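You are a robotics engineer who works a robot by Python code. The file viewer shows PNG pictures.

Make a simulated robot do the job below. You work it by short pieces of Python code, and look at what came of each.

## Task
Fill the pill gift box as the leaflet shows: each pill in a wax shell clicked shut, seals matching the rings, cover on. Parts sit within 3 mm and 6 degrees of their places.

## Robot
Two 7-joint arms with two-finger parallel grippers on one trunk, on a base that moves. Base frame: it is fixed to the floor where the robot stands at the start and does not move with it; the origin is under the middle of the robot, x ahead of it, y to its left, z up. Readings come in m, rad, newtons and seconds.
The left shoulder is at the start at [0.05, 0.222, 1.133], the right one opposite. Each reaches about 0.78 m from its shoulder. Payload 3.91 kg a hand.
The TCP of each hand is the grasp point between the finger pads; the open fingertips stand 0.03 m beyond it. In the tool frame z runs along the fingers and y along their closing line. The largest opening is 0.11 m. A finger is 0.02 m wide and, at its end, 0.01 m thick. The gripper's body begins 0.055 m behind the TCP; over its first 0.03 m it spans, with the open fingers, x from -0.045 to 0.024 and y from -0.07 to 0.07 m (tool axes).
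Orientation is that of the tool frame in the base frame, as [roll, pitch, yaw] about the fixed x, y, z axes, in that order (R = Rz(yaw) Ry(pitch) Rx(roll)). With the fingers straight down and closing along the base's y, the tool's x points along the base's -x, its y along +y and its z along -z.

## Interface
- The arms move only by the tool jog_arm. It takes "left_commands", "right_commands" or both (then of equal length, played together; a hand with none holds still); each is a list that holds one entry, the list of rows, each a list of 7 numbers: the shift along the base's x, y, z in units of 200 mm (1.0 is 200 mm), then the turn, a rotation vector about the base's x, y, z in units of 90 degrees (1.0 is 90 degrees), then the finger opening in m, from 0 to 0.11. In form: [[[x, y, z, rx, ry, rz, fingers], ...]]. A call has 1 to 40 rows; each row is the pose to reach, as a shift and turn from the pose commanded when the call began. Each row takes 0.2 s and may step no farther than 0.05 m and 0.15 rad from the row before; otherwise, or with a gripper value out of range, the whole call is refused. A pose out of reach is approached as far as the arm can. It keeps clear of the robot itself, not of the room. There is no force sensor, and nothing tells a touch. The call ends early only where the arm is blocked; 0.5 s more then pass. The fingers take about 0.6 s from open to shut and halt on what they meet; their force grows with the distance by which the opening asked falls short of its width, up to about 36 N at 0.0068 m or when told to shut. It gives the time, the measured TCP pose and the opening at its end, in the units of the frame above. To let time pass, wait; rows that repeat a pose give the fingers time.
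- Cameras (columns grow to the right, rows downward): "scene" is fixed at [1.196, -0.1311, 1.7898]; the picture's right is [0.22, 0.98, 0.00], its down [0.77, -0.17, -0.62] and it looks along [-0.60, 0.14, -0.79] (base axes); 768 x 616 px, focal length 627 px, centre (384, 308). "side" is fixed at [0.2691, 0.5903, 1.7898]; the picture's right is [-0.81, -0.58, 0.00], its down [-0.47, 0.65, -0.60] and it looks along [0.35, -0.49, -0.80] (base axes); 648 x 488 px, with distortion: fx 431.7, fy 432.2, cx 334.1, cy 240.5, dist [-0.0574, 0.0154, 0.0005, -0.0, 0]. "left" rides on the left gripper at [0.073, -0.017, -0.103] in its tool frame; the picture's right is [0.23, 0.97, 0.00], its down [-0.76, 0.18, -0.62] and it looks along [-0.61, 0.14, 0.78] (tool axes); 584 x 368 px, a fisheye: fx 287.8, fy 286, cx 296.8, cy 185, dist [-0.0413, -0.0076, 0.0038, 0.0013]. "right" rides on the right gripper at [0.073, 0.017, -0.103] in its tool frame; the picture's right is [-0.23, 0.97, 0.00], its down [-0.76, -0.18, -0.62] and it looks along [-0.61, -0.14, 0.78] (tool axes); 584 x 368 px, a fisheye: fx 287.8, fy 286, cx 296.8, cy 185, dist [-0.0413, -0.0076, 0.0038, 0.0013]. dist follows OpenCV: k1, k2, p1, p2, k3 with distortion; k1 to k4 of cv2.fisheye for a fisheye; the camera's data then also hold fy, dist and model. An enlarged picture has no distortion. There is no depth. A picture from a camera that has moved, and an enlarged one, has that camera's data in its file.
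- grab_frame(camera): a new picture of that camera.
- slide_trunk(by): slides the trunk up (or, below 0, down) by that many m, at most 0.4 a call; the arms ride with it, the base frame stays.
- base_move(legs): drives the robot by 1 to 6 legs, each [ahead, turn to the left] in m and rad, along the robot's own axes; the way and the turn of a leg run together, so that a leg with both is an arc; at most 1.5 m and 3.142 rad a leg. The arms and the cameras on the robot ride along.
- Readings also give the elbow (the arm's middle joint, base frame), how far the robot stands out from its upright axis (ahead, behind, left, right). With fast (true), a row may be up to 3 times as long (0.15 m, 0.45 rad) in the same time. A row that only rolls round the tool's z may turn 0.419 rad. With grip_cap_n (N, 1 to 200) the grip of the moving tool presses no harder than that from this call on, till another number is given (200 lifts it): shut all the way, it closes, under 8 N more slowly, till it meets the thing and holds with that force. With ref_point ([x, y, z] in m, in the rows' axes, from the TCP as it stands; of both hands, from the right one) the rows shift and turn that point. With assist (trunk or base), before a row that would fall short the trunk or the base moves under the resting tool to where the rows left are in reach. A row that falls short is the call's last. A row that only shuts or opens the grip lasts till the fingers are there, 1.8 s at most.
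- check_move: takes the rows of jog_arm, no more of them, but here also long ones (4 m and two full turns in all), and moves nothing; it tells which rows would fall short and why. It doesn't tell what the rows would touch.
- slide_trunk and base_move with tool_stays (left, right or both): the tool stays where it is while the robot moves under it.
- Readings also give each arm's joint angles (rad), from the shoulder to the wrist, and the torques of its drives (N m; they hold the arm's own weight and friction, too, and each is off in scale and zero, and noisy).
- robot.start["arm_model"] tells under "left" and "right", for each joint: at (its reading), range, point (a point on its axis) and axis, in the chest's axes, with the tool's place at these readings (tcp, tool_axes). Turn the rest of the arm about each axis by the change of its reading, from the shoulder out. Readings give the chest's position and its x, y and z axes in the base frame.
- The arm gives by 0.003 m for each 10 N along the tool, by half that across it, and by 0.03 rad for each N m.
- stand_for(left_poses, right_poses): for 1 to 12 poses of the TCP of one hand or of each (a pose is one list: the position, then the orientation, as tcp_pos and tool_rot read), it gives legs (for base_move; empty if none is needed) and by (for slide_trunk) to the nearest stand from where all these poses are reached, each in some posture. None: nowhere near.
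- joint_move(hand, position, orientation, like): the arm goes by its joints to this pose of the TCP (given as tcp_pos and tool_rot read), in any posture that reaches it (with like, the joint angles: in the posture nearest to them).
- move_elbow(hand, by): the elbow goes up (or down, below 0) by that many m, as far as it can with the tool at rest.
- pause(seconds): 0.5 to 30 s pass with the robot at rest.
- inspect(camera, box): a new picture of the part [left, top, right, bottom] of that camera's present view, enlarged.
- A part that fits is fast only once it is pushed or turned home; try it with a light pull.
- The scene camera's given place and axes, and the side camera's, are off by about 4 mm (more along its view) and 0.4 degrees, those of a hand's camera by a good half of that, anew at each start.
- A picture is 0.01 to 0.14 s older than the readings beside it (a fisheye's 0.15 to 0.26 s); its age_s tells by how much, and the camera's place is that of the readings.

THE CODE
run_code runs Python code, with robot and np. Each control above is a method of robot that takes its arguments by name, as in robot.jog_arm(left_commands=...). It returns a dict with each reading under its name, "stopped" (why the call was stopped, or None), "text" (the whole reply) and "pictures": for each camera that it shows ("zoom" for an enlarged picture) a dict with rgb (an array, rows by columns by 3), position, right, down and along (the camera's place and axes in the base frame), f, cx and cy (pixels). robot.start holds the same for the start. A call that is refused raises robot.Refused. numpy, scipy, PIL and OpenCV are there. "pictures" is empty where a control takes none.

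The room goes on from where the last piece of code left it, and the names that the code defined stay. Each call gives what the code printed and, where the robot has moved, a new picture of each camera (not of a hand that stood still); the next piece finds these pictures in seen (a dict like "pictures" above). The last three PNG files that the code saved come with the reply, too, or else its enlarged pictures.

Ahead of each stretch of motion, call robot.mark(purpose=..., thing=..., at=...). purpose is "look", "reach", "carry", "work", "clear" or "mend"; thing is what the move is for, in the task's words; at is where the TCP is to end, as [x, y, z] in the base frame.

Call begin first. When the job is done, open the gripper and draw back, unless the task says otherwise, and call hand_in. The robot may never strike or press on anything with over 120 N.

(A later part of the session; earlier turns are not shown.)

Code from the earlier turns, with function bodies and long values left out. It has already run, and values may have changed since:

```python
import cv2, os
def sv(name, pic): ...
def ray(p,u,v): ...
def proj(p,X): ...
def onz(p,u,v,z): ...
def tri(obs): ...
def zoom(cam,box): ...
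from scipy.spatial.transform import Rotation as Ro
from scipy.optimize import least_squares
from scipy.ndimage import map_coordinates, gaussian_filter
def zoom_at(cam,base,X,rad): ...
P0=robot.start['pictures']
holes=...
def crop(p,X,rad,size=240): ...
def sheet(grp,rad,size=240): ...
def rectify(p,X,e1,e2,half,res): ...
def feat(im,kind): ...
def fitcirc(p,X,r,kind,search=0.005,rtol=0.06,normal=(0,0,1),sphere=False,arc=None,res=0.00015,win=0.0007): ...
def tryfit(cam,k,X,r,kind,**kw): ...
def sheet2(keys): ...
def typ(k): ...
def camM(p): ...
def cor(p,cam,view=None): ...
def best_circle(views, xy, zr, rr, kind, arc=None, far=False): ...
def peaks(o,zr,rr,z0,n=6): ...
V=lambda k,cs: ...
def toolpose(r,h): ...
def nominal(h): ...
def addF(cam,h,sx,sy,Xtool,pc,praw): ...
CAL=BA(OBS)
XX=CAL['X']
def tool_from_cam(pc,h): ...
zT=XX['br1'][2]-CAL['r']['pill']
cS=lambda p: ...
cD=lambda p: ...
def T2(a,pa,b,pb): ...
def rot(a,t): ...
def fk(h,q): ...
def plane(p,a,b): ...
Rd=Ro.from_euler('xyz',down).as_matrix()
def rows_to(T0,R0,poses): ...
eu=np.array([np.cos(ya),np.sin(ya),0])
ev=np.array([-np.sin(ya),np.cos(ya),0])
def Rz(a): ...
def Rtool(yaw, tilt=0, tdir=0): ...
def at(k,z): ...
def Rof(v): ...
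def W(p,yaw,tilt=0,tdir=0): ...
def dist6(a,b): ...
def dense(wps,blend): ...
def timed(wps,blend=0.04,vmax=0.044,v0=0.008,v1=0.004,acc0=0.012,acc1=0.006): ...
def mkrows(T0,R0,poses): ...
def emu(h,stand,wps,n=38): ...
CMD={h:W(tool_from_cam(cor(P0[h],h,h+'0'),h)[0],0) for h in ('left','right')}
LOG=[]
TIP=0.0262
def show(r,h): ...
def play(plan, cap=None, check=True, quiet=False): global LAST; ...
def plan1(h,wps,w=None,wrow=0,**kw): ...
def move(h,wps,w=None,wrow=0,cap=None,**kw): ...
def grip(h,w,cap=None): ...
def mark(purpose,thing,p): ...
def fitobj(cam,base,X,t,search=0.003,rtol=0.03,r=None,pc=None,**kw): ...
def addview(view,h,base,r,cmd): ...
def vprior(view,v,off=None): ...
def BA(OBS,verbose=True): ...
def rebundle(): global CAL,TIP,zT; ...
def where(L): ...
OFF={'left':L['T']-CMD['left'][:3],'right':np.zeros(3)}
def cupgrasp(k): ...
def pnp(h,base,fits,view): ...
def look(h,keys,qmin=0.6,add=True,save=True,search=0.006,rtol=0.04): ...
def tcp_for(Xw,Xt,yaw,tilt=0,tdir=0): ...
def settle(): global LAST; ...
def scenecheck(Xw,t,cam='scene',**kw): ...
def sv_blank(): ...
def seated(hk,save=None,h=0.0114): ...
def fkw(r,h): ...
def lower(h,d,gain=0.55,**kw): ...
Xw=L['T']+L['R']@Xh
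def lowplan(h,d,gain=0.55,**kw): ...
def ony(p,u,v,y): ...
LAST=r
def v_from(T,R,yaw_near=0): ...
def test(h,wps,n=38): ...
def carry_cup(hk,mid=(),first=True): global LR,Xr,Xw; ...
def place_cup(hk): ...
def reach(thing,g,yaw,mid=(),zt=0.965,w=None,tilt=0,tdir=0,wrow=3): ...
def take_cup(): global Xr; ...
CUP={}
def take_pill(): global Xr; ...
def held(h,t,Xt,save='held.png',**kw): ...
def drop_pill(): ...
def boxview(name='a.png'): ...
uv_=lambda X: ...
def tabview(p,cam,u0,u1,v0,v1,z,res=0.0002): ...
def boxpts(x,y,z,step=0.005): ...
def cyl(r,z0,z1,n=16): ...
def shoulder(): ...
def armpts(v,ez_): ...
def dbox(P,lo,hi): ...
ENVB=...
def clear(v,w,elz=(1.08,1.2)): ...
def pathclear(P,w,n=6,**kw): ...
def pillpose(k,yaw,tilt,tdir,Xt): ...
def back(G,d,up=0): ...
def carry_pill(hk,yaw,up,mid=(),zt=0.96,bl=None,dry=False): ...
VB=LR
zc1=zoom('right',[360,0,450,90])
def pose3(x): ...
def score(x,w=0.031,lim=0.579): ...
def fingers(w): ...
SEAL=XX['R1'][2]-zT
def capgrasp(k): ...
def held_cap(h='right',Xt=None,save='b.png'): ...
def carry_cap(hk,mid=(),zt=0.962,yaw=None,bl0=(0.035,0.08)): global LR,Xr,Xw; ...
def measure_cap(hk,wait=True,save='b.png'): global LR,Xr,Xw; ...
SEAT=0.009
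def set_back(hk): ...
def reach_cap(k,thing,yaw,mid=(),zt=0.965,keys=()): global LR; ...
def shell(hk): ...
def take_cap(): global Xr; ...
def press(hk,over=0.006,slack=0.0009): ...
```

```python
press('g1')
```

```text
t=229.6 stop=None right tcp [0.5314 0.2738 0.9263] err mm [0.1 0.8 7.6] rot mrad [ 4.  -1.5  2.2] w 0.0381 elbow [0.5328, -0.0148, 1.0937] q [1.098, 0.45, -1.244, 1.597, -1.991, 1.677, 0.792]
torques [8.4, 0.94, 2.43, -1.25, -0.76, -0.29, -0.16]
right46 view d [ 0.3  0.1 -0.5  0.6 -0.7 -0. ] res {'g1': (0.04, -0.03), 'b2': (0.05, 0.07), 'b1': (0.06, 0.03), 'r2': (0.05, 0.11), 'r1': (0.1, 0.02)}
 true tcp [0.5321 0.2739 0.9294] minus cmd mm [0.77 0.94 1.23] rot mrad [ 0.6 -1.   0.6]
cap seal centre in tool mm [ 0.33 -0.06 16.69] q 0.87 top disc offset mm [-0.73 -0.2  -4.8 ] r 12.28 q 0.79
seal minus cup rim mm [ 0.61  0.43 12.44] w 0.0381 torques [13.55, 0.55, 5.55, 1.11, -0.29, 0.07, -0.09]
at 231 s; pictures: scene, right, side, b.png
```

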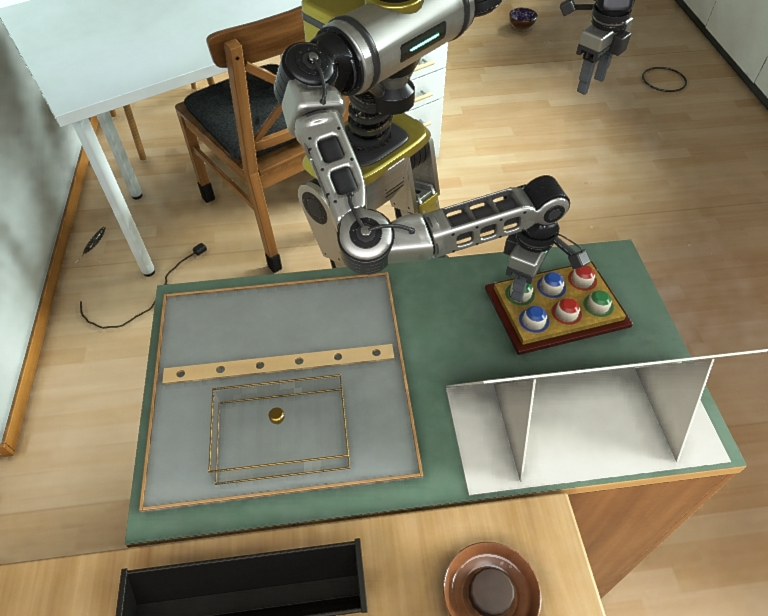

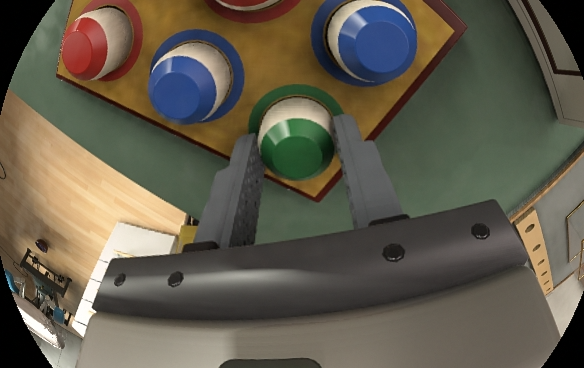

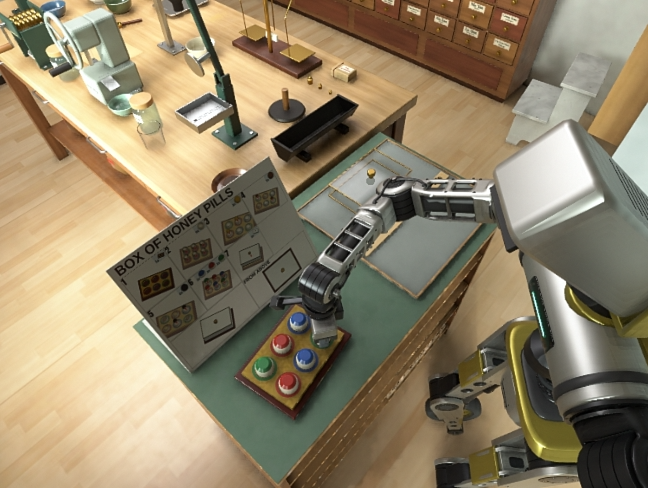

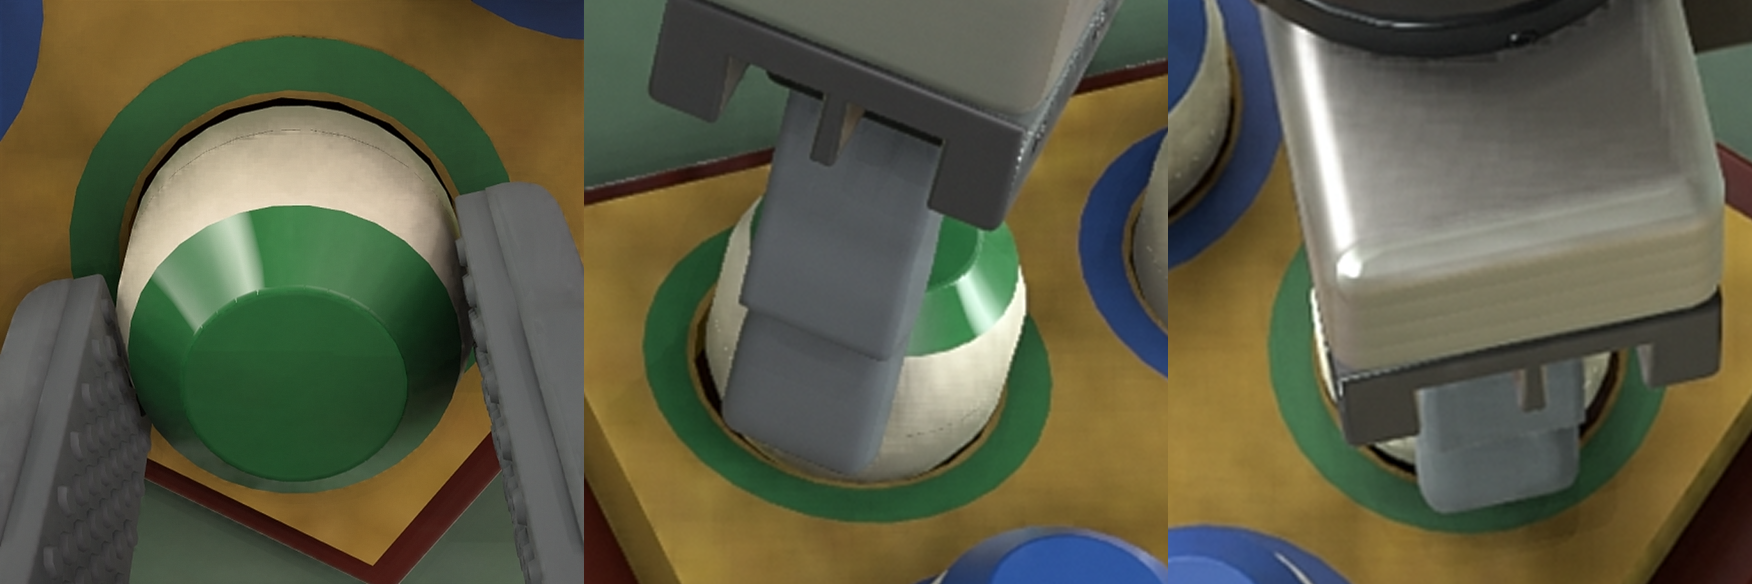

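```python
def brass(im):
    f=im.astype(np.float32)+6; return (f[...,0]-f[...,2])/f.sum(2)
def rods(Lx,Ly,H,zb=0.0012):
    c=np.array([[-1,-1],[1,-1],[1,1],[-1,1]])*[Lx/2,Ly/2]; out=[]
    for z in (H,zb):
        for i in range(4): out.append((np.r_[c[i],z],np.r_[c[(i+1)%4],z]))
    return out
def ridge_obs(pc,C,R,dims,which=range(8),search=0.003,n=14,fe=brass,wd=0.0016):
    F=gaussian_filter(fe(pc['rgb']),0.7); H,W_=F.shape; obs=[]
    for ri in which:
        a,b=rods(*dims)[ri]
        for s in np.linspace(0.06,0.94,n):
            Xl=a+(b-a)*s; X=C+R@Xl; t=R@(b-a); v=X-pc['position']; nn=np.cross(t,v); nn/=np.linalg.norm(nn)
            ts=np.arange(-search-2.2*wd,search+2.2*wd,0.00008); t=t/np.linalg.norm(t); prof=0; ok=True
            for k in (-0.002,0,0.002):
                q=proj(pc,X+k*t+np.outer(ts,nn))-0.5
                if q.min()<1 or q[:,0].max()>W_-2 or q[:,1].max()>H-2 or (X-pc['position'])@pc['along']<0.02: ok=False;break
                prof=prof+map_coordinates(F,[q[:,1],q[:,0]],order=1)/3
            if not ok: continue
            m=int(wd/0.00008); cs=np.r_[0,np.cumsum(prof)]; I=np.arange(2*m,len(ts)-2*m)
            mid=(cs[I+m]-cs[I-m])/(2*m); l=(cs[I-m]-cs[I-2*m])/m; r_=(cs[I+2*m]-cs[I+m])/m
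            sc=mid-0.5*(l+r_); j=sc.argmax()
            if 0<j<len(I)-1 and min(mid[j]-l[j],mid[j]-r_[j])>0.06:
                o,d=pc['position'],X+ts[I[j]]*nn-pc['position']; obs.append((ri,o,d/np.linalg.norm(d),X+ts[I[j]]*nn))
    return obs
def fit_cover(obs,C,R,dims,free_dims=False,level=False):
    def res(x):
        C2=C+x[:3]; R2=Ro.from_rotvec(x[3:6]).as_matrix()@R; dm=np.array(dims)+(x[6:9] if free_dims else 0); rd=rods(*dm); out=[]
        for ri,o,d,_ in obs:
            a,b=rd[ri]; nn=np.cross(R2@(b-a),d); out.append((C2+R2@a-o)@nn/np.linalg.norm(nn)/0.0002)
        return np.r_[out,x[:3]/0.02,x[3:5]/(0.0002 if level else 0.05),x[5]/0.1,x[6:9]/0.01]
    so=least_squares(res,np.zeros(9),loss='cauchy',f_scale=1.5,x_scale=0.001); x=so.x; e=so.fun[:len(obs)]*0.2
    print('n',len(obs),'per rod',np.bincount([o[0] for o in obs],minlength=8),'inliers',int((abs(e)<0.5).sum()),'median mm',round(float(np.median(abs(e))),3))
    return C+x[:3],Ro.from_rotvec(x[3:6]).as_matrix()@R,np.array(dims)+(x[6:9] if free_dims else 0)
Cc=np.array([0.7066,-0.1954,zT+0.006]); Rc=Rz(np.radians(-5.75)); DIM=np.array([0.1412,0.2062,0.046])
def cover_pics(C,R,cams=('scene','side')):
    out=[]
    for cam in cams:
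        for s in (-1,1): out.append(cor(zoom_at(cam,P0[cam],C+R@[0,s*0.052,0.023],0.085),cam))
    return out
pics=cover_pics(Cc,Rc)
for it in range(2):
    obs=sum([ridge_obs(p,Cc,Rc,DIM) for p in pics],[]); Cc,Rc,DIM=fit_cover(obs,Cc,Rc,DIM,True,True)
    print(Cc,np.degrees(Ro.from_matrix(Rc).as_rotvec()),DIM,'tray floor',XX['B1'][2]-SEAL)
def drawobs(pics,obs,C,R,dims):
    ims=[]
    for p in pics:
        im=p['rgb'].copy()
        for ri,o,d,X in obs:
            if np.allclose(o,p['position']): q=proj(p,X)[0]; cv2.circle(im,(int(q[0]),int(q[1])),2,(255,0,255),-1)
        ims.append(cv2.resize(im,(int(im.shape[1]*480/im.shape[0]),480),interpolation=cv2.INTER_AREA))
    return ims
ims=drawobs(pics,obs,Cc,Rc,DIM); sv('a.png',np.hstack([ims[0],ims[3]]))
pc=cor(zc1,'right',VB['view']) if VB['view'] in CAL['view'] else None
Xk=Cc+Rc@[DIM[0]/2,DIM[1]/2,0]
im=rectify(pc,Xk,Rc[:,0],Rc[:,1],0.012,0.00004).copy()
for k in range(-10,11): cv2.line(im,(300+k*25,585 if k else 540),(300+k*25,600),(255,0,0),1); cv2.line(im,(0,300+k*25),(15 if k else 60,300+k*25),(255,0,0),1)
sv('b.png',im)
Bc=np.mean([XX[k] for k in holes],0); e=(XX['r1']+XX['g2']-XX['g1']-XX['b2']); byaw=np.arctan2(-e[0],e[1]); Rb=Rz(byaw); print(Bc,np.degrees(byaw))
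row=[]
for sx,sy in ((-1,-1),(1,1),(1,-1),(-1,1)):
    Xk=Bc+Rb@[sx*0.0675,sy*0.0995,0]; p=cor(zoom_at('scene',P0['scene'],Xk,0.02),'scene'); im=rectify(p,Xk,Rb[:,0],Rb[:,1],0.01,0.00005).copy()
    cv2.line(im,(200,0),(200,400),(255,0,255),1);cv2.line(im,(0,200),(400,200),(255,0,255),1); row.append(im)
sv('c.png',np.hstack(row))
```

```text
n 250 per rod [40 48 38 17 35 19 32 21] inliers 246 median mm 0.053
[ 0.7076 -0.1957  0.8692] [-0.0033 -0.0051 -5.61  ] [0.1422 0.2061 0.046 ] tray floor 0.8690688062339273
n 248 per rod [39 48 38 17 35 17 33 21] inliers 242 median mm 0.045
[ 0.7076 -0.1957  0.8692] [-0.0074 -0.0082 -5.5997] [0.1423 0.2061 0.046 ] tray floor 0.8690688062339273
[0.5601 0.3389 0.8885] 2.9011748632307315
at 231 s; pictures: a.png, b.png, c.png
```

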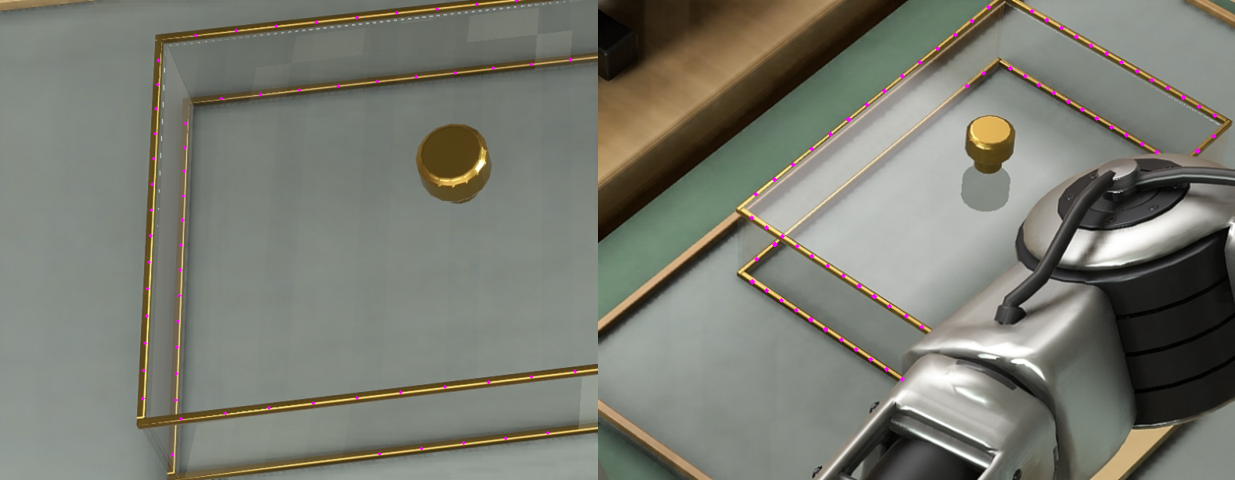

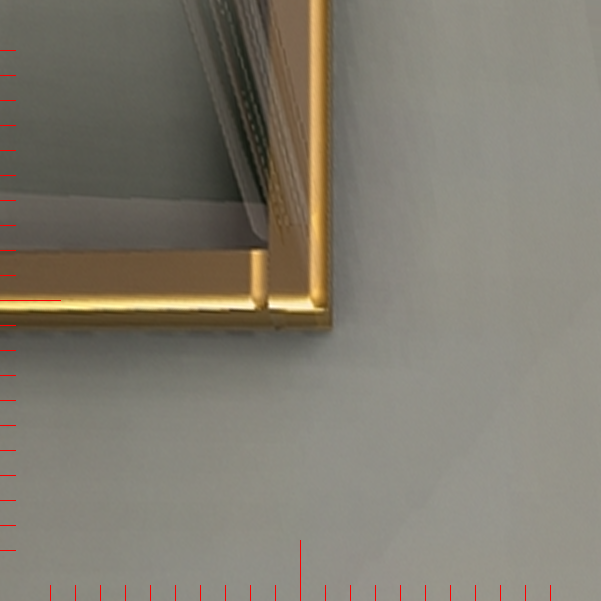

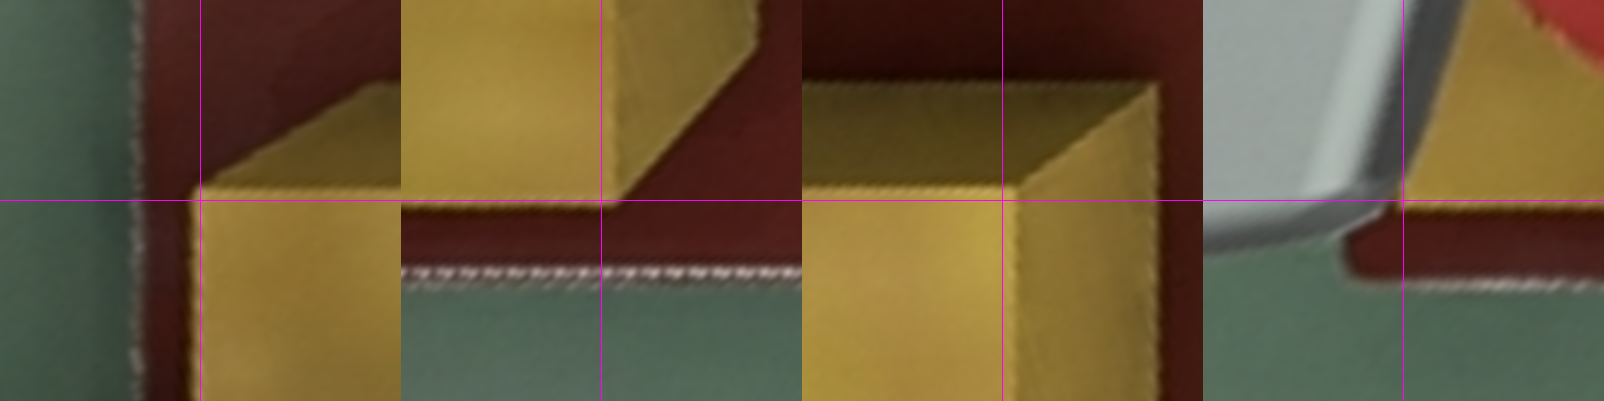

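```python
set_back('g1')
OFF['right']=np.array([0.0002,0.0005,0.0006]); o=OFF['right']
YK=-136
g=np.r_[Cc[:2],Cc[2]+0.0515+TIP]; c=CMD['right'].copy(); up=c.copy(); up[2]=0.975
pl=plan1('right',[up,W([g[0]-o[0],g[1]-o[1],0.995],YK),W(g-o,YK)],w=0.042,wrow=5,blend=[(0.025,0.08),(0.06,0.03)])
ENVK=ENVB.pop('knob'); pathclear(pl[0],0.042,n=5)
print([np.round(v[:3]-g,3) for v in pl[0][-7:]])
mark('reach','cover',g); play({'right':pl}); settle()
LR=look('right',[],save=False,add=False)
print('knob axis in tool mm',LR['R'].T@(np.r_[Cc[:2],Cc[2]+0.069]-LR['T'])*1e3)
for hk in holes: shell(hk)
for k in ('g1','g2','b2','r1'): print(k,end=' '); scenecheck(XX[k],'ring')
boxview()
```

```text
t=232.6 stop=None right tcp [0.5312 0.2721 0.924 ] err mm [ 0.3 -0.6 -0.4] rot mrad [ 1.2 -1.6  0.2] w 0.0533 elbow [0.5315, -0.0155, 1.0921] q [1.096, 0.456, -1.246, 1.607, -1.991, 1.679, 0.801]
18 rows; [(('fing', 'cover'), 2.6, 17), (('fing', 'table'), 46.8, 0), (('fing', 'tray'), 50.1, 17), (('cam', 'leaflet'), 66.4, 8), (('fing', 'trayrim'), 79.7, 17)]
[array([-0.032,  0.084,  0.043]), array([-0.02 ,  0.052,  0.044]), array([-0.01 ,  0.026,  0.042]), array([-0.003,  0.006,  0.033]), array([-0.   , -0.   ,  0.018]), array([-0.   , -0.001,  0.006]), array([-0.   , -0.001, -0.001])]
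t=236.6 stop=None right tcp [ 0.7068 -0.1953  0.9469] err mm [-0.6  0.9 -0.9] rot mrad [ 1.  -1.8  4.1] w 0.0424 elbow [0.4431, -0.2919, 1.2072] q [0.824, 1.564, -1.066, 1.415, -1.538, 1.33, -0.344]
right47 view d [ 0.1 -0.5  0.1  0.3  1.3 -0.8] res {}
 true tcp [ 0.7065 -0.1951  0.9475] minus cmd mm [-0.85  1.03 -0.28] rot mrad [ 1.  -1.2  2. ]
knob axis in tool mm [0.3726 1.1125 9.3251]
g1 seal minus ring mm [-0.06 -0.74 21.17] miss 0.05
b1 seal minus ring mm [ 0.04 -0.08 20.95] miss 0.07
r1 seal minus ring mm [-0.83 -0.19 21.06] miss 0.02
b2 seal minus ring mm [ 0.68 -0.59 21.08] miss 0.04
r2 seal minus ring mm [ 0.36 -0.14 20.95] miss 0.04
g2 seal minus ring mm [-0.23 -0.71 21.11] miss 0.03
g1 scene q 0.76 minus expected mm [-0.14 -0.1   0.  ]
g2 scene q 0.75 minus expected mm [-0.02 -0.    0.  ]
b2 scene q 0.76 minus expected mm [-0.   -0.14  0.  ]
r1 scene q 0.72 minus expected mm [-0.02 -0.01  0.  ]
at 237 s; pictures: scene, right, side, a.png
```

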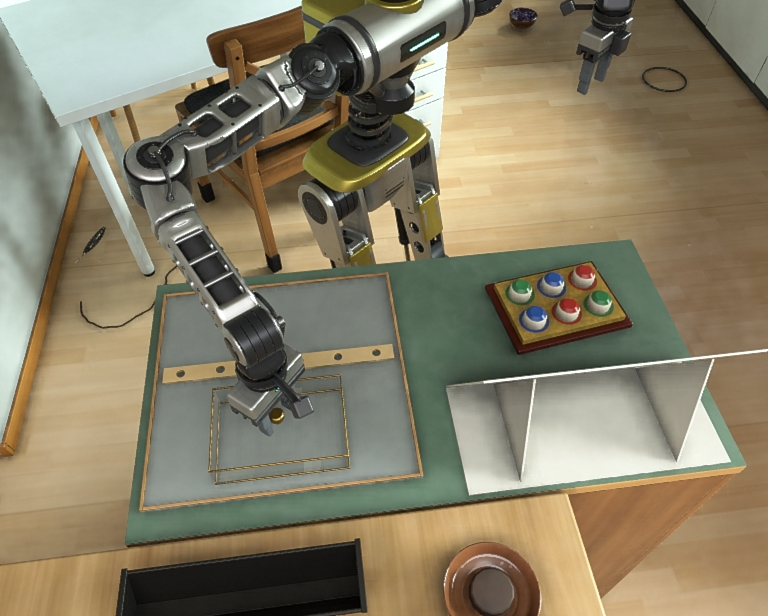

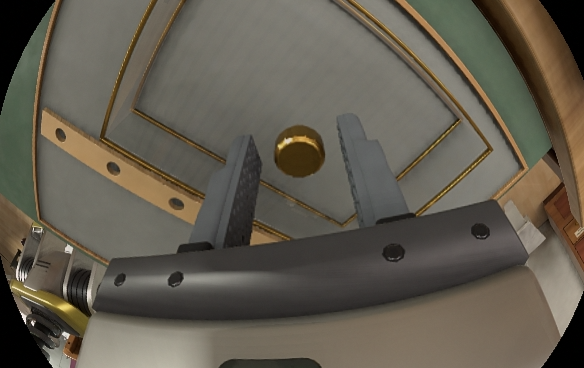

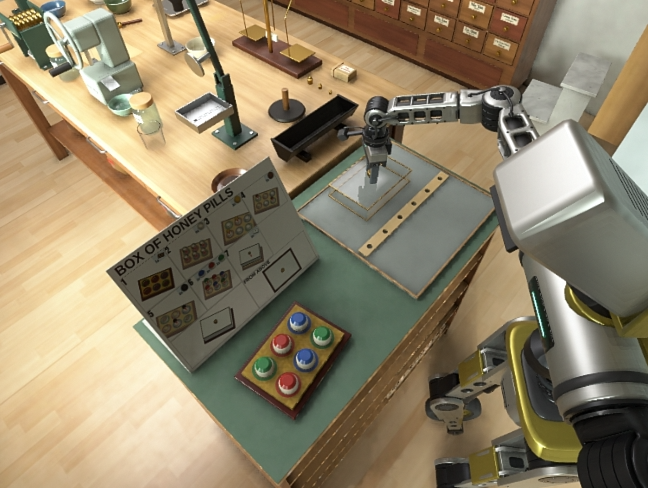

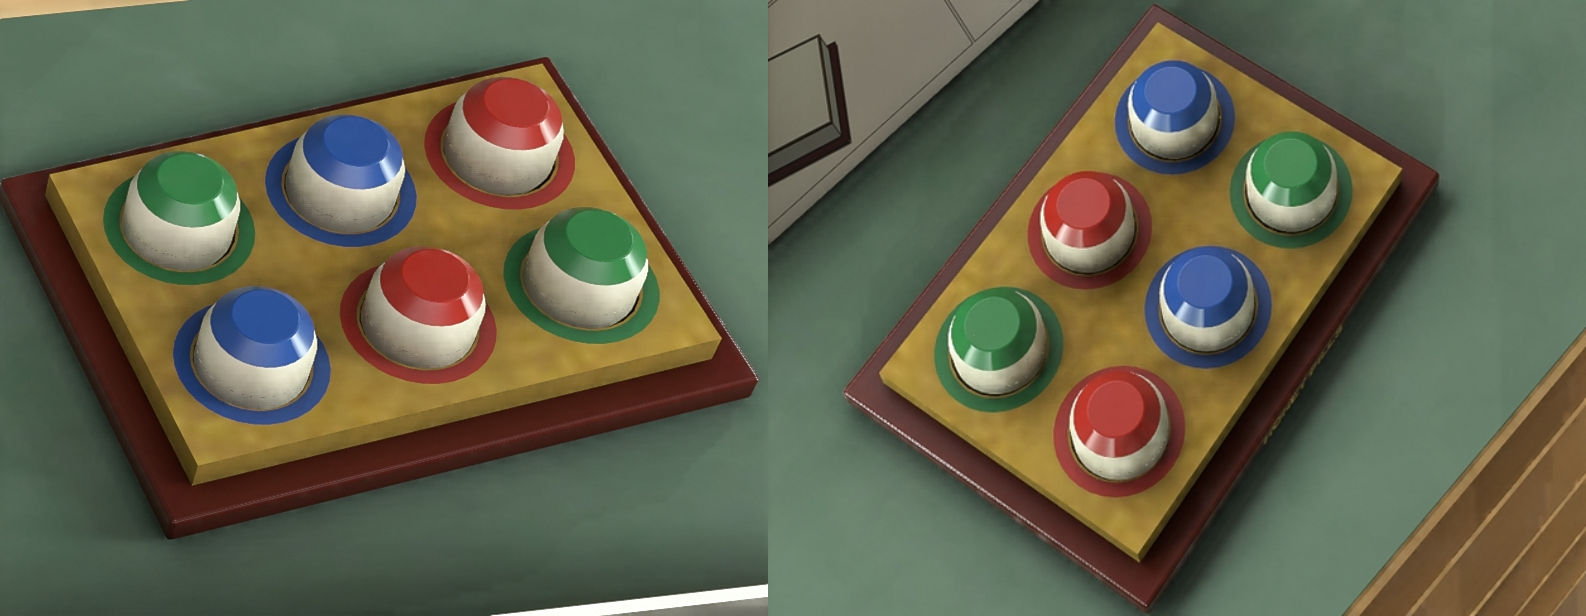

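```python
grip('right',0.0,cap=32)
def cover_in_hand(Ct,Rt_,save='b.png',search=0.003):
    base=robot.grab_frame(camera='right')['pictures']['right']; bc=cor(base,'right'); T,R=tool_from_cam(bc,'right')
    pics=[cor(zoom('right',b),'right') for b in ([60,0,240,180],[210,0,390,180],[360,0,540,180],[130,90,310,250],[330,80,510,240])]
    C,Rr=T+R@Ct,R@Rt_
    for it in range(2):
        obs=sum([ridge_obs(p,C,Rr,DIM,n=24,search=search,wd=0.0014) for p in pics],[]); C,Rr,_=fit_cover(obs,C,Rr,DIM)
    if save: sv(save,np.hstack([cv2.resize(i,(360,360)) for i in drawobs(pics,obs,C,Rr,DIM)]))
    Ct,Rt_=R.T@(C-T),R.T@Rr
    print('cover in tool mm',np.round(Ct*1e3,2),'rot deg (cover vs upright tool)',np.round(np.degrees(Ro.from_matrix(Rd@Rt_).as_rotvec()),2))
    return Ct,Rt_
def cover_fixed(C,R,save='a.png',which=range(8),search=0.003):
    pics=cover_pics(C,R)
    for it in range(2):
        obs=sum([ridge_obs(p,C,R,DIM,which=which,search=search) for p in pics],[]); C,R,_=fit_cover(obs,C,R,DIM)
    ims=drawobs(pics,obs,C,R,DIM)
    if save: sv(save,np.vstack([np.hstack([cv2.resize(i,(620,480)) for i in ims[:2]]),np.hstack([cv2.resize(i,(620,480)) for i in ims[2:]])]))
    print('cover',C,'rot deg',np.round(np.degrees(Ro.from_matrix(R).as_rotvec()),2)); return C,R
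C1,R1=cover_fixed(Cc,Rc,save=None)
Ct,Rt_=cover_in_hand(LR['R'].T@(C1-LR['T']),LR['R'].T@R1)
print('expected',LR['R'].T@(C1-LR['T'])*1e3,np.degrees(Ro.from_matrix(Rd@LR['R'].T@R1).as_rotvec()))
```

```text
t=237.9 stop=None right tcp [ 0.707  -0.1953  0.9474] err mm [-0.4  0.9 -0.4] rot mrad [-0.5 -3.2  4.1] w 0.0232 elbow [0.4431, -0.2919, 1.2072] q [0.824, 1.564, -1.065, 1.415, -1.538, 1.328, -0.344]
n 268 per rod [32 45 42 33 34 15 36 31] inliers 253 median mm 0.064
n 269 per rod [32 45 42 32 36 15 36 31] inliers 253 median mm 0.049
cover [ 0.707  -0.195   0.8691] rot deg [-0.01 -0.04 -5.58]
n 168 per rod [16 30 21 19 29  0 23 30] inliers 168 median mm 0.031
n 168 per rod [16 30 21 19 29  0 23 30] inliers 168 median mm 0.008
cover in tool mm [ 0.39 -0.05 79.23] rot deg (cover vs upright tool) [ -0.18  -0.01 130.23]
expected [ 0.2992  0.2554 78.3997] [ -0.0647  -0.0674 130.3066]
at 238 s; pictures: scene, right, side, b.png
```

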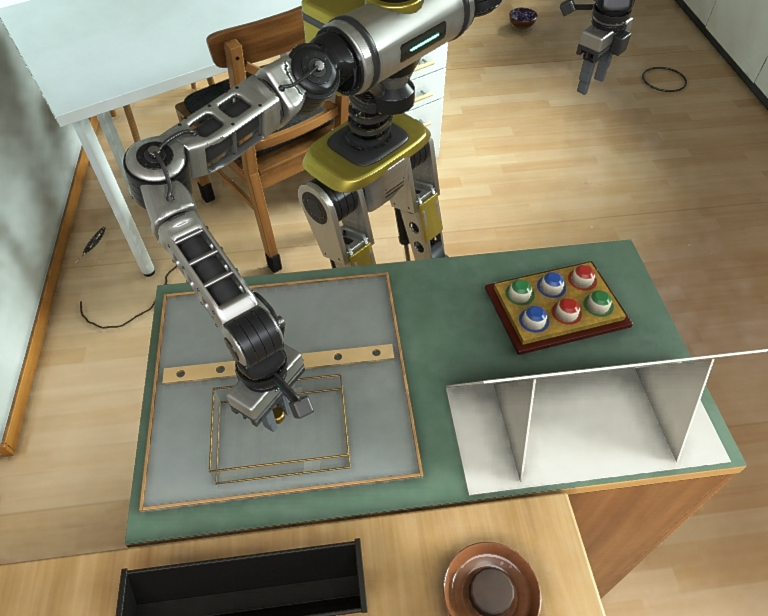

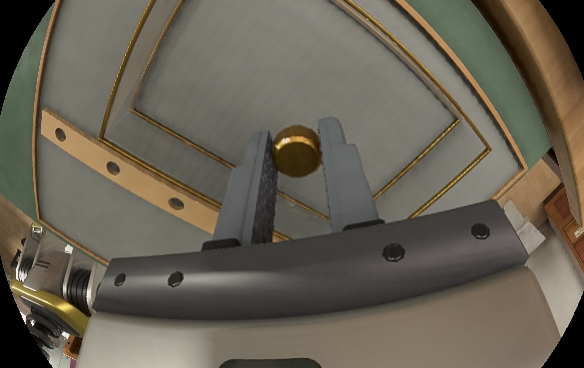

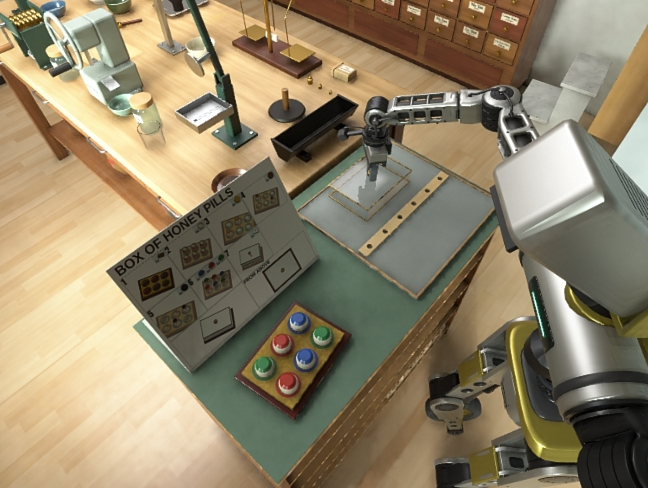

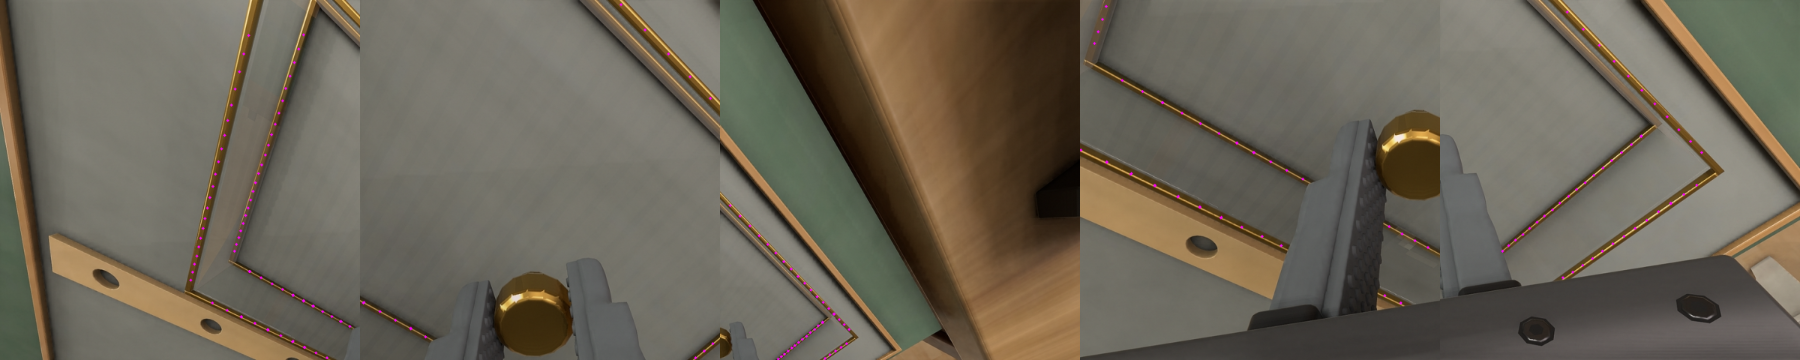

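```python
Bc2=Bc+[0.0001,-0.0001,0]
yaw=np.degrees(byaw)-130.25
OFF['right']=np.array([0.0003,0.0004,0.0007]); o=OFF['right']
hov=tcp_for(Bc2+[0,0,0.0055],Ct,yaw)-o; c=CMD['right'].copy(); up=c.copy(); up[2]=1.014
wp=[up,W([0.555,-0.06,1.016],(c[3]+yaw)/2),W([hov[0],hov[1],1.016],yaw),W(hov,yaw)]
pl=plan1('right',wp,blend=[(0.035,0.05),0.13,(0.05,0.014)],vmax=0.036,acc0=0.005,acc1=0.003,v0=0.005,v1=0.003)
CP=boxpts((-0.0725,0.0725),(-0.1045,0.1045),(0,0.047),0.01)
def coverclear(v):
    R=Rof(v); P=v[:3]+R@Ct+CP@(R@Rt_).T; Q=np.c_[P@eu,P@ev,P[:,2]]; a=np.radians(29.75)
    s=(Q[:,0]-0.6666)*np.sin(a)+(Q[:,2]-0.8647)*np.cos(a); t=(Q[:,0]-0.6666)*np.cos(a)-(Q[:,2]-0.8647)*np.sin(a)
    dl=dbox(np.c_[s,Q[:,1],t],(0,0.152,-0.001),(0.302,0.58,0.005)).min()
    wall=P[(np.abs(CP[:,0])>0.072)|(np.abs(CP[:,1])>0.104)]
    ds=min(np.linalg.norm(wall-(XX[k]+[0,0,0.0075]),axis=1).min()-0.0225 for k in holes)
    return round(dl*1e3),round(ds*1e3),round((P[:,2].min()-zT)*1e3)
print([coverclear(v) for v in pl[0]])
assert min(coverclear(v)[0] for v in pl[0])>25 and min(coverclear(v)[1] for v in pl[0])>8
mark('carry','cover',tcp_for(Bc2-[0,0,0.012],Ct,yaw)); play({'right':pl}); settle()
LR=look('right',list(holes),qmin=0.35,save=False,add=False)
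Ct,Rt_=cover_in_hand(Ct,Rt_)
def rel(C,R):
    print('   cover vs box mm',np.round(Rb.T@(C-Bc2)*1e3,2),'deg',np.round(np.degrees(Ro.from_matrix(Rb.T@R).as_rotvec()),2))
Cw,Rw=LR['T']+LR['R']@Ct,LR['R']@Rt_; rel(Cw,Rw)
C2,R2=cover_fixed(Cw,Rw); rel(C2,R2)
```

```text
[(174, 342, 13), (174, 342, 25), (174, 342, 42), (169, 336, 61), (154, 320, 71), (135, 299, 72), (113, 276, 73), (92, 250, 73), (74, 222, 73), (64, 192, 73), (69, 159, 73), (75, 126, 74), (77, 93, 74), (77, 61, 74), (76, 33, 74), (75, 18, 74), (74, 27, 74), (76, 18, 74), (78, 24, 74), (79, 21, 74), (80, 18, 73), (80, 22, 71), (78, 27, 64), (72, 22, 52), (66, 19, 42), (63, 18, 34), (61, 18, 30)]
t=243.7 stop=None right tcp [0.5592 0.3376 0.9731] err mm [-0.5 -0.5  0.6] rot mrad [1.  1.3 4.1] w 0.0232 elbow [0.5326, 0.0499, 1.1462] q [1.314, 0.262, -1.325, 1.271, -1.859, 1.66, 0.623]
g1 weak 0.34
right48 view d [-0.4  0.9  0.7 -0.6  1.  -0.1] res {'b1': (0.08, 0.08), 'r1': (0.07, 0.05), 'b2': (0.08, 0.04), 'r2': (0.03, 0.08), 'g2': (0.06, -0.03)}
 true tcp [0.559  0.3378 0.9734] minus cmd mm [-0.71 -0.27  0.89] rot mrad [1.6 1.3 2.5]
n 128 per rod [16  9 21 19 29  0  4 30] inliers 128 median mm 0.072
n 129 per rod [16 10 21 19 29  0  4 30] inliers 129 median mm 0.078
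cover in tool mm [ 0.47  0.12 79.42] rot deg (cover vs upright tool) [ -0.08   0.21 130.18]
   cover vs box mm [-0.96 -0.54  5.5 ] deg [0.22 0.2  0.07]
n 146 per rod [23 29 18 20  4 13 23 16] inliers 133 median mm 0.093
n 144 per rod [23 27 18 20  5 13 22 16] inliers 131 median mm 0.108
cover [0.5594 0.3382 0.8946] rot deg [-0.03  0.14  3.05]
   cover vs box mm [-0.78 -0.61  6.14] deg [-0.02  0.14  0.15]
at 244 s; pictures: scene, right, side, b.png, a.png
```

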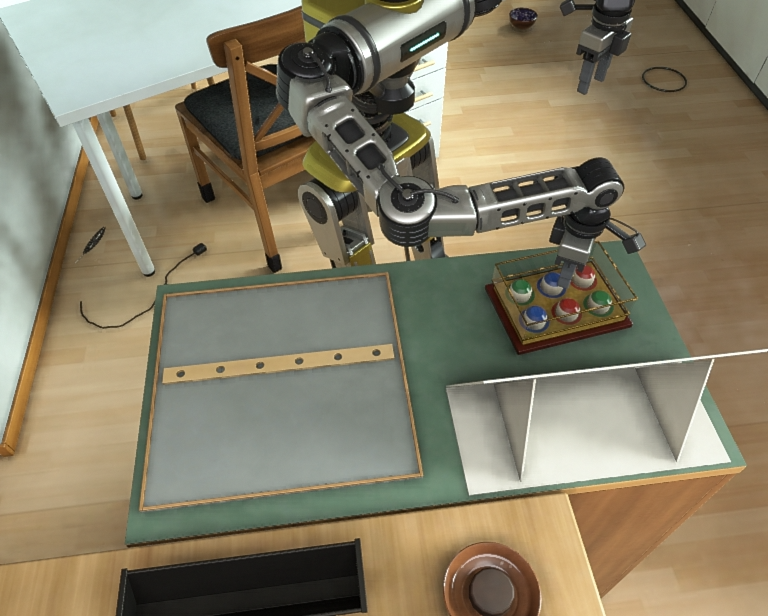

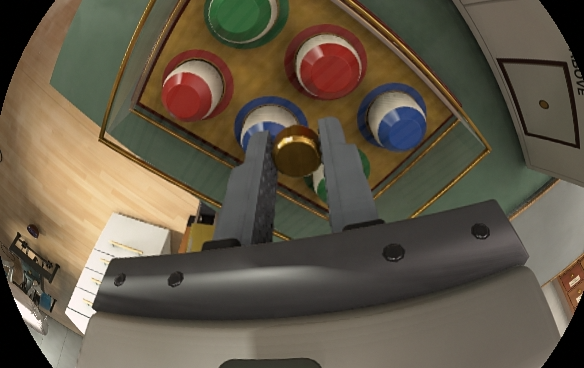

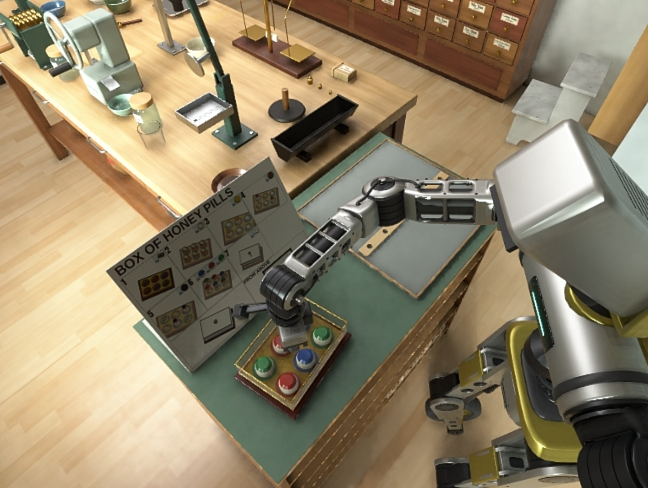

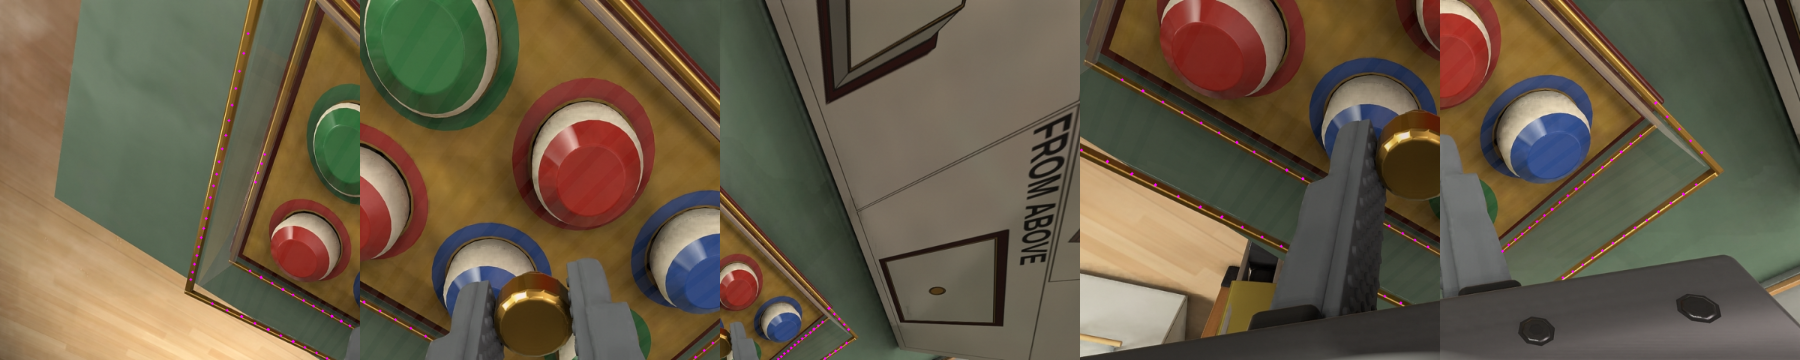

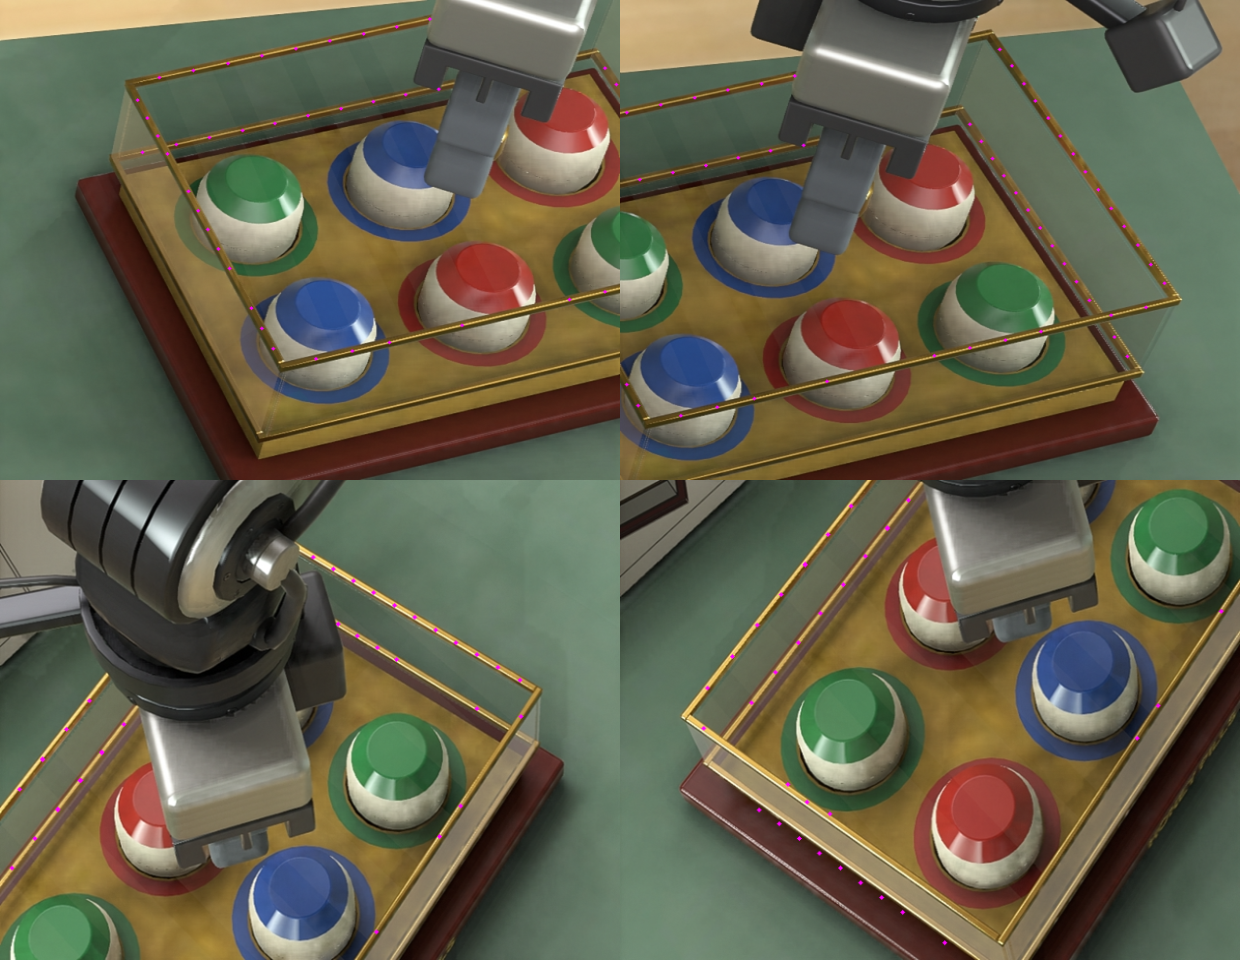

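```python
d=Bc2+[0,0,-0.0035]-(Cw+C2)/2
lower('right',d,gain=0.5,acc0=0.0015,acc1=0.001,v0=0.002,v1=0.0015)
settle()
LR=look('right',list(holes),qmin=0.35,save=False,add=False)
Ct,Rt_=cover_in_hand(Ct,Rt_,save=None)
Cw,Rw=LR['T']+LR['R']@Ct,LR['R']@Rt_; rel(Cw,Rw)
C2,R2=cover_fixed(Cw,Rw,which=[0,1,2,3,4,6]); rel(C2,R2); print(LAST['right_joint torques'],LOG[-2]['right_joint torques'])
```

```text
t=245.3 stop=None right tcp [0.5598 0.339  0.9631] err mm [-0.3  0.6 -0.1] rot mrad [1.  1.3 4.1] w 0.0232 elbow [0.5324, 0.0526, 1.1379] q [1.3, 0.257, -1.335, 1.255, -1.869, 1.641, 0.614]
right49 view d [-0.4  0.6  0.1  0.   0.5  0.6] res {'g1': (0.05, -0.03), 'b1': (0.07, 0.08), 'r1': (0.06, 0.07), 'b2': (0.04, 0.07), 'r2': (0.08, 0.05), 'g2': (0.09, 0.01)}
 true tcp [0.56   0.3387 0.9631] minus cmd mm [-0.13  0.32 -0.1 ] rot mrad [1.1 1.7 2.8]
n 74 per rod [16  8 21 19  8  0  2  0] inliers 69 median mm 0.081
n 74 per rod [16  8 21 19  8  0  2  0] inliers 69 median mm 0.081
cover in tool mm [ 0.4   0.06 79.45] rot deg (cover vs upright tool) [ -0.14   0.04 130.25]
   cover vs box mm [-0.04  0.26 -4.83] deg [0.05 0.21 0.16]
n 89 per rod [23 28 16 19  1  0  2  0] inliers 85 median mm 0.081
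n 90 per rod [24 28 16 19  1  0  2  0] inliers 86 median mm 0.106
cover [0.5601 0.3391 0.8841] rot deg [-0.06  0.21  3.08]
   cover vs box mm [-0.07  0.3  -4.4 ] deg [-0.06  0.21  0.18]
[16.77, -0.16, 6.09, 0.72, -0.28, 0.07, -0.12] [16.37, 0.64, 6.15, 0.95, -0.33, 0.06, -0.09]
at 246 s; pictures: scene, right, side, a.png
```

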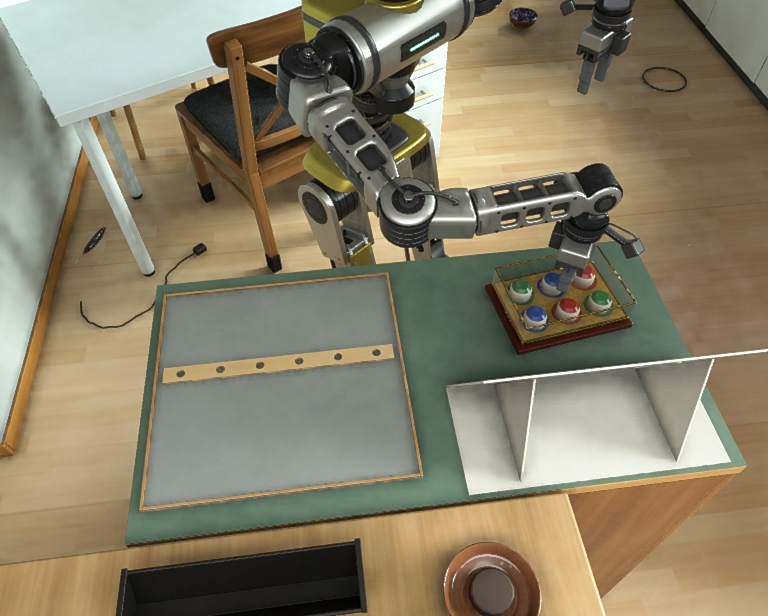

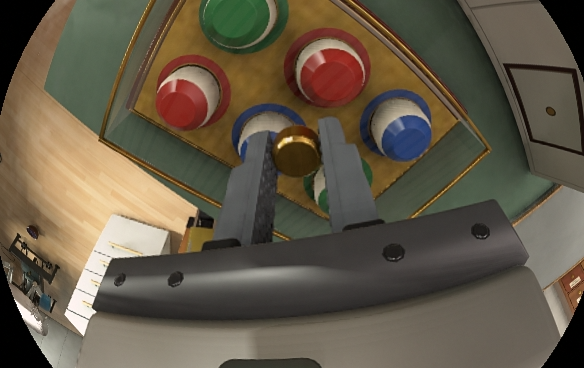

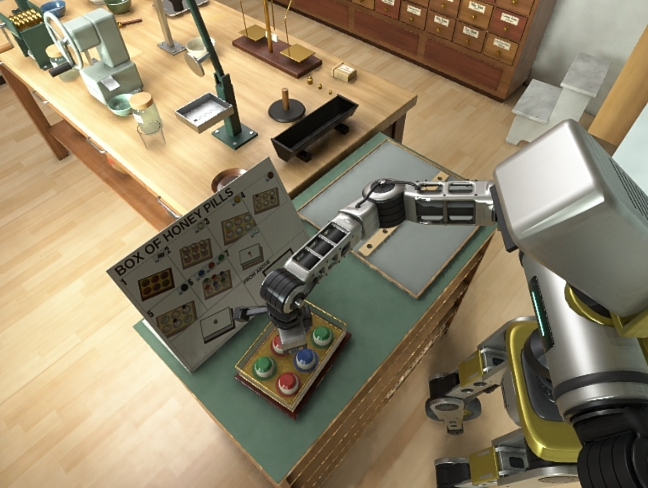

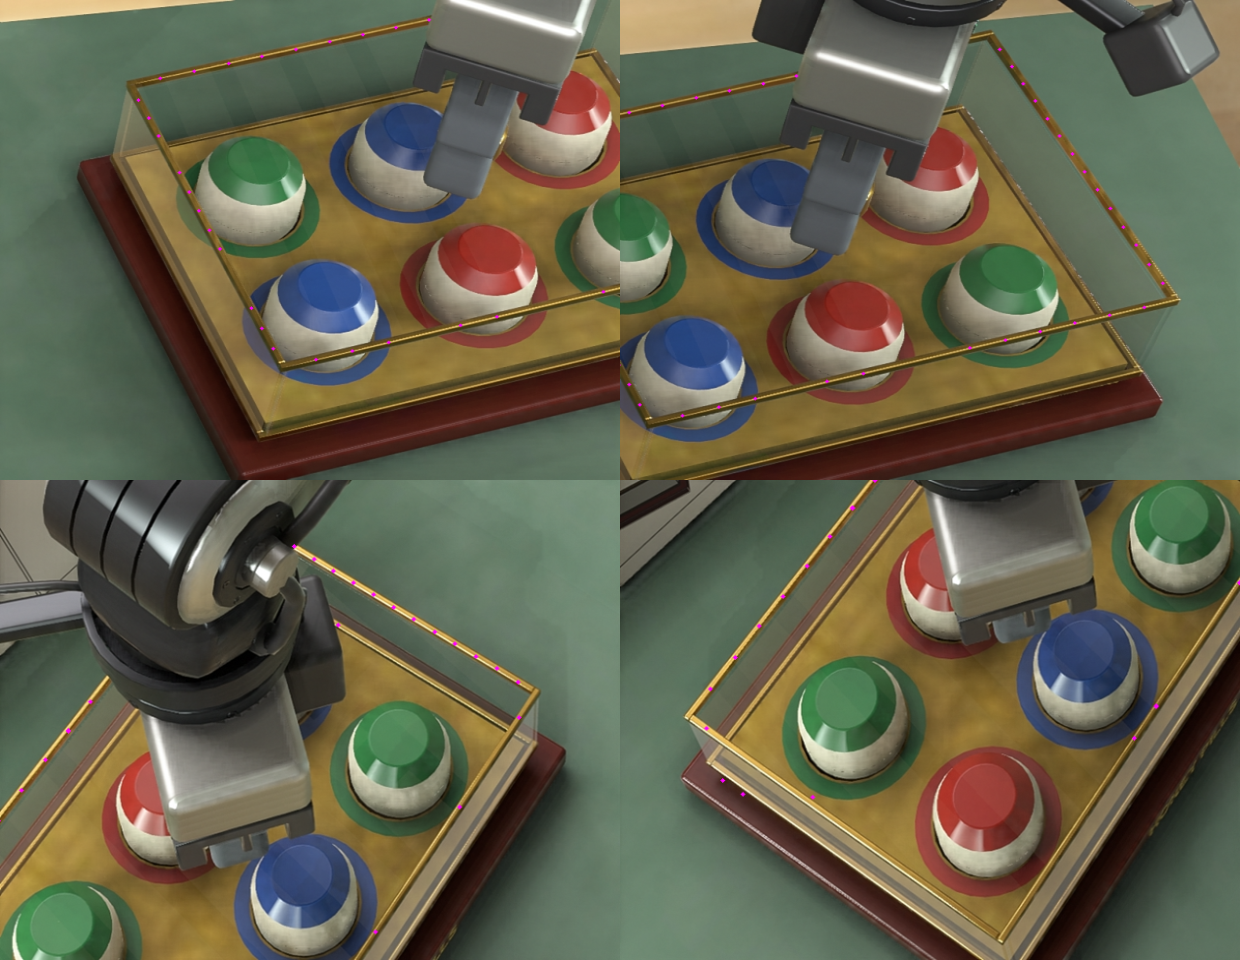

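```python
c=CMD['right'].copy()
mark('carry','cover',c[:3]+[0,0,-0.0095])
r=lower('right',[0,0,-0.0095],acc0=0.0015,acc1=0.001,v0=0.002,v1=0.0015)
print({k:v for k,v in LAST.items() if k.startswith('right') or k in('stopped','clock')})
C2,R2=cover_fixed(Bc2-[0,0,0.012],Rb.copy(),which=[0,1,2,3]); rel(C2,R2)
```

```text
t=246.8 stop=None right tcp [0.5592 0.3382 0.9553] err mm [-0.9 -0.2  1.6] rot mrad [-0.2 -1.9  2.1] w 0.0232 elbow [0.5315, 0.0509, 1.1368] q [1.29, 0.253, -1.342, 1.248, -1.88, 1.627, 0.613]
{'stopped': None, 'clock': 246.8, 'right_tcp_pos': [0.5592, 0.3382, 0.9553], 'right_tool_rot': [3.14, -0.001, 0.921], 'right_width': 0.0232, 'right_joint angles': [1.29, 0.253, -1.342, 1.248, -1.88, 1.627, 0.613], 'right_joint torques': [14.95, 0.05, 5.27, -0.14, -0.32, -0.1, -0.21], 'right_elbow': [0.5315, 0.0509, 1.1368], "right joints allow a turn about the tool's z of": [2.443, -3.491]}
n 77 per rod [22 21 15 19  0  0  0  0] inliers 73 median mm 0.088
n 78 per rod [23 21 15 19  0  0  0  0] inliers 75 median mm 0.11
cover [0.5607 0.3396 0.877 ] rot deg [-0.13 -0.01  3.13]
   cover vs box mm [  0.55   0.74 -11.45] deg [-0.13 -0.01  0.23]
at 247 s; pictures: scene, right, side, a.png
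```

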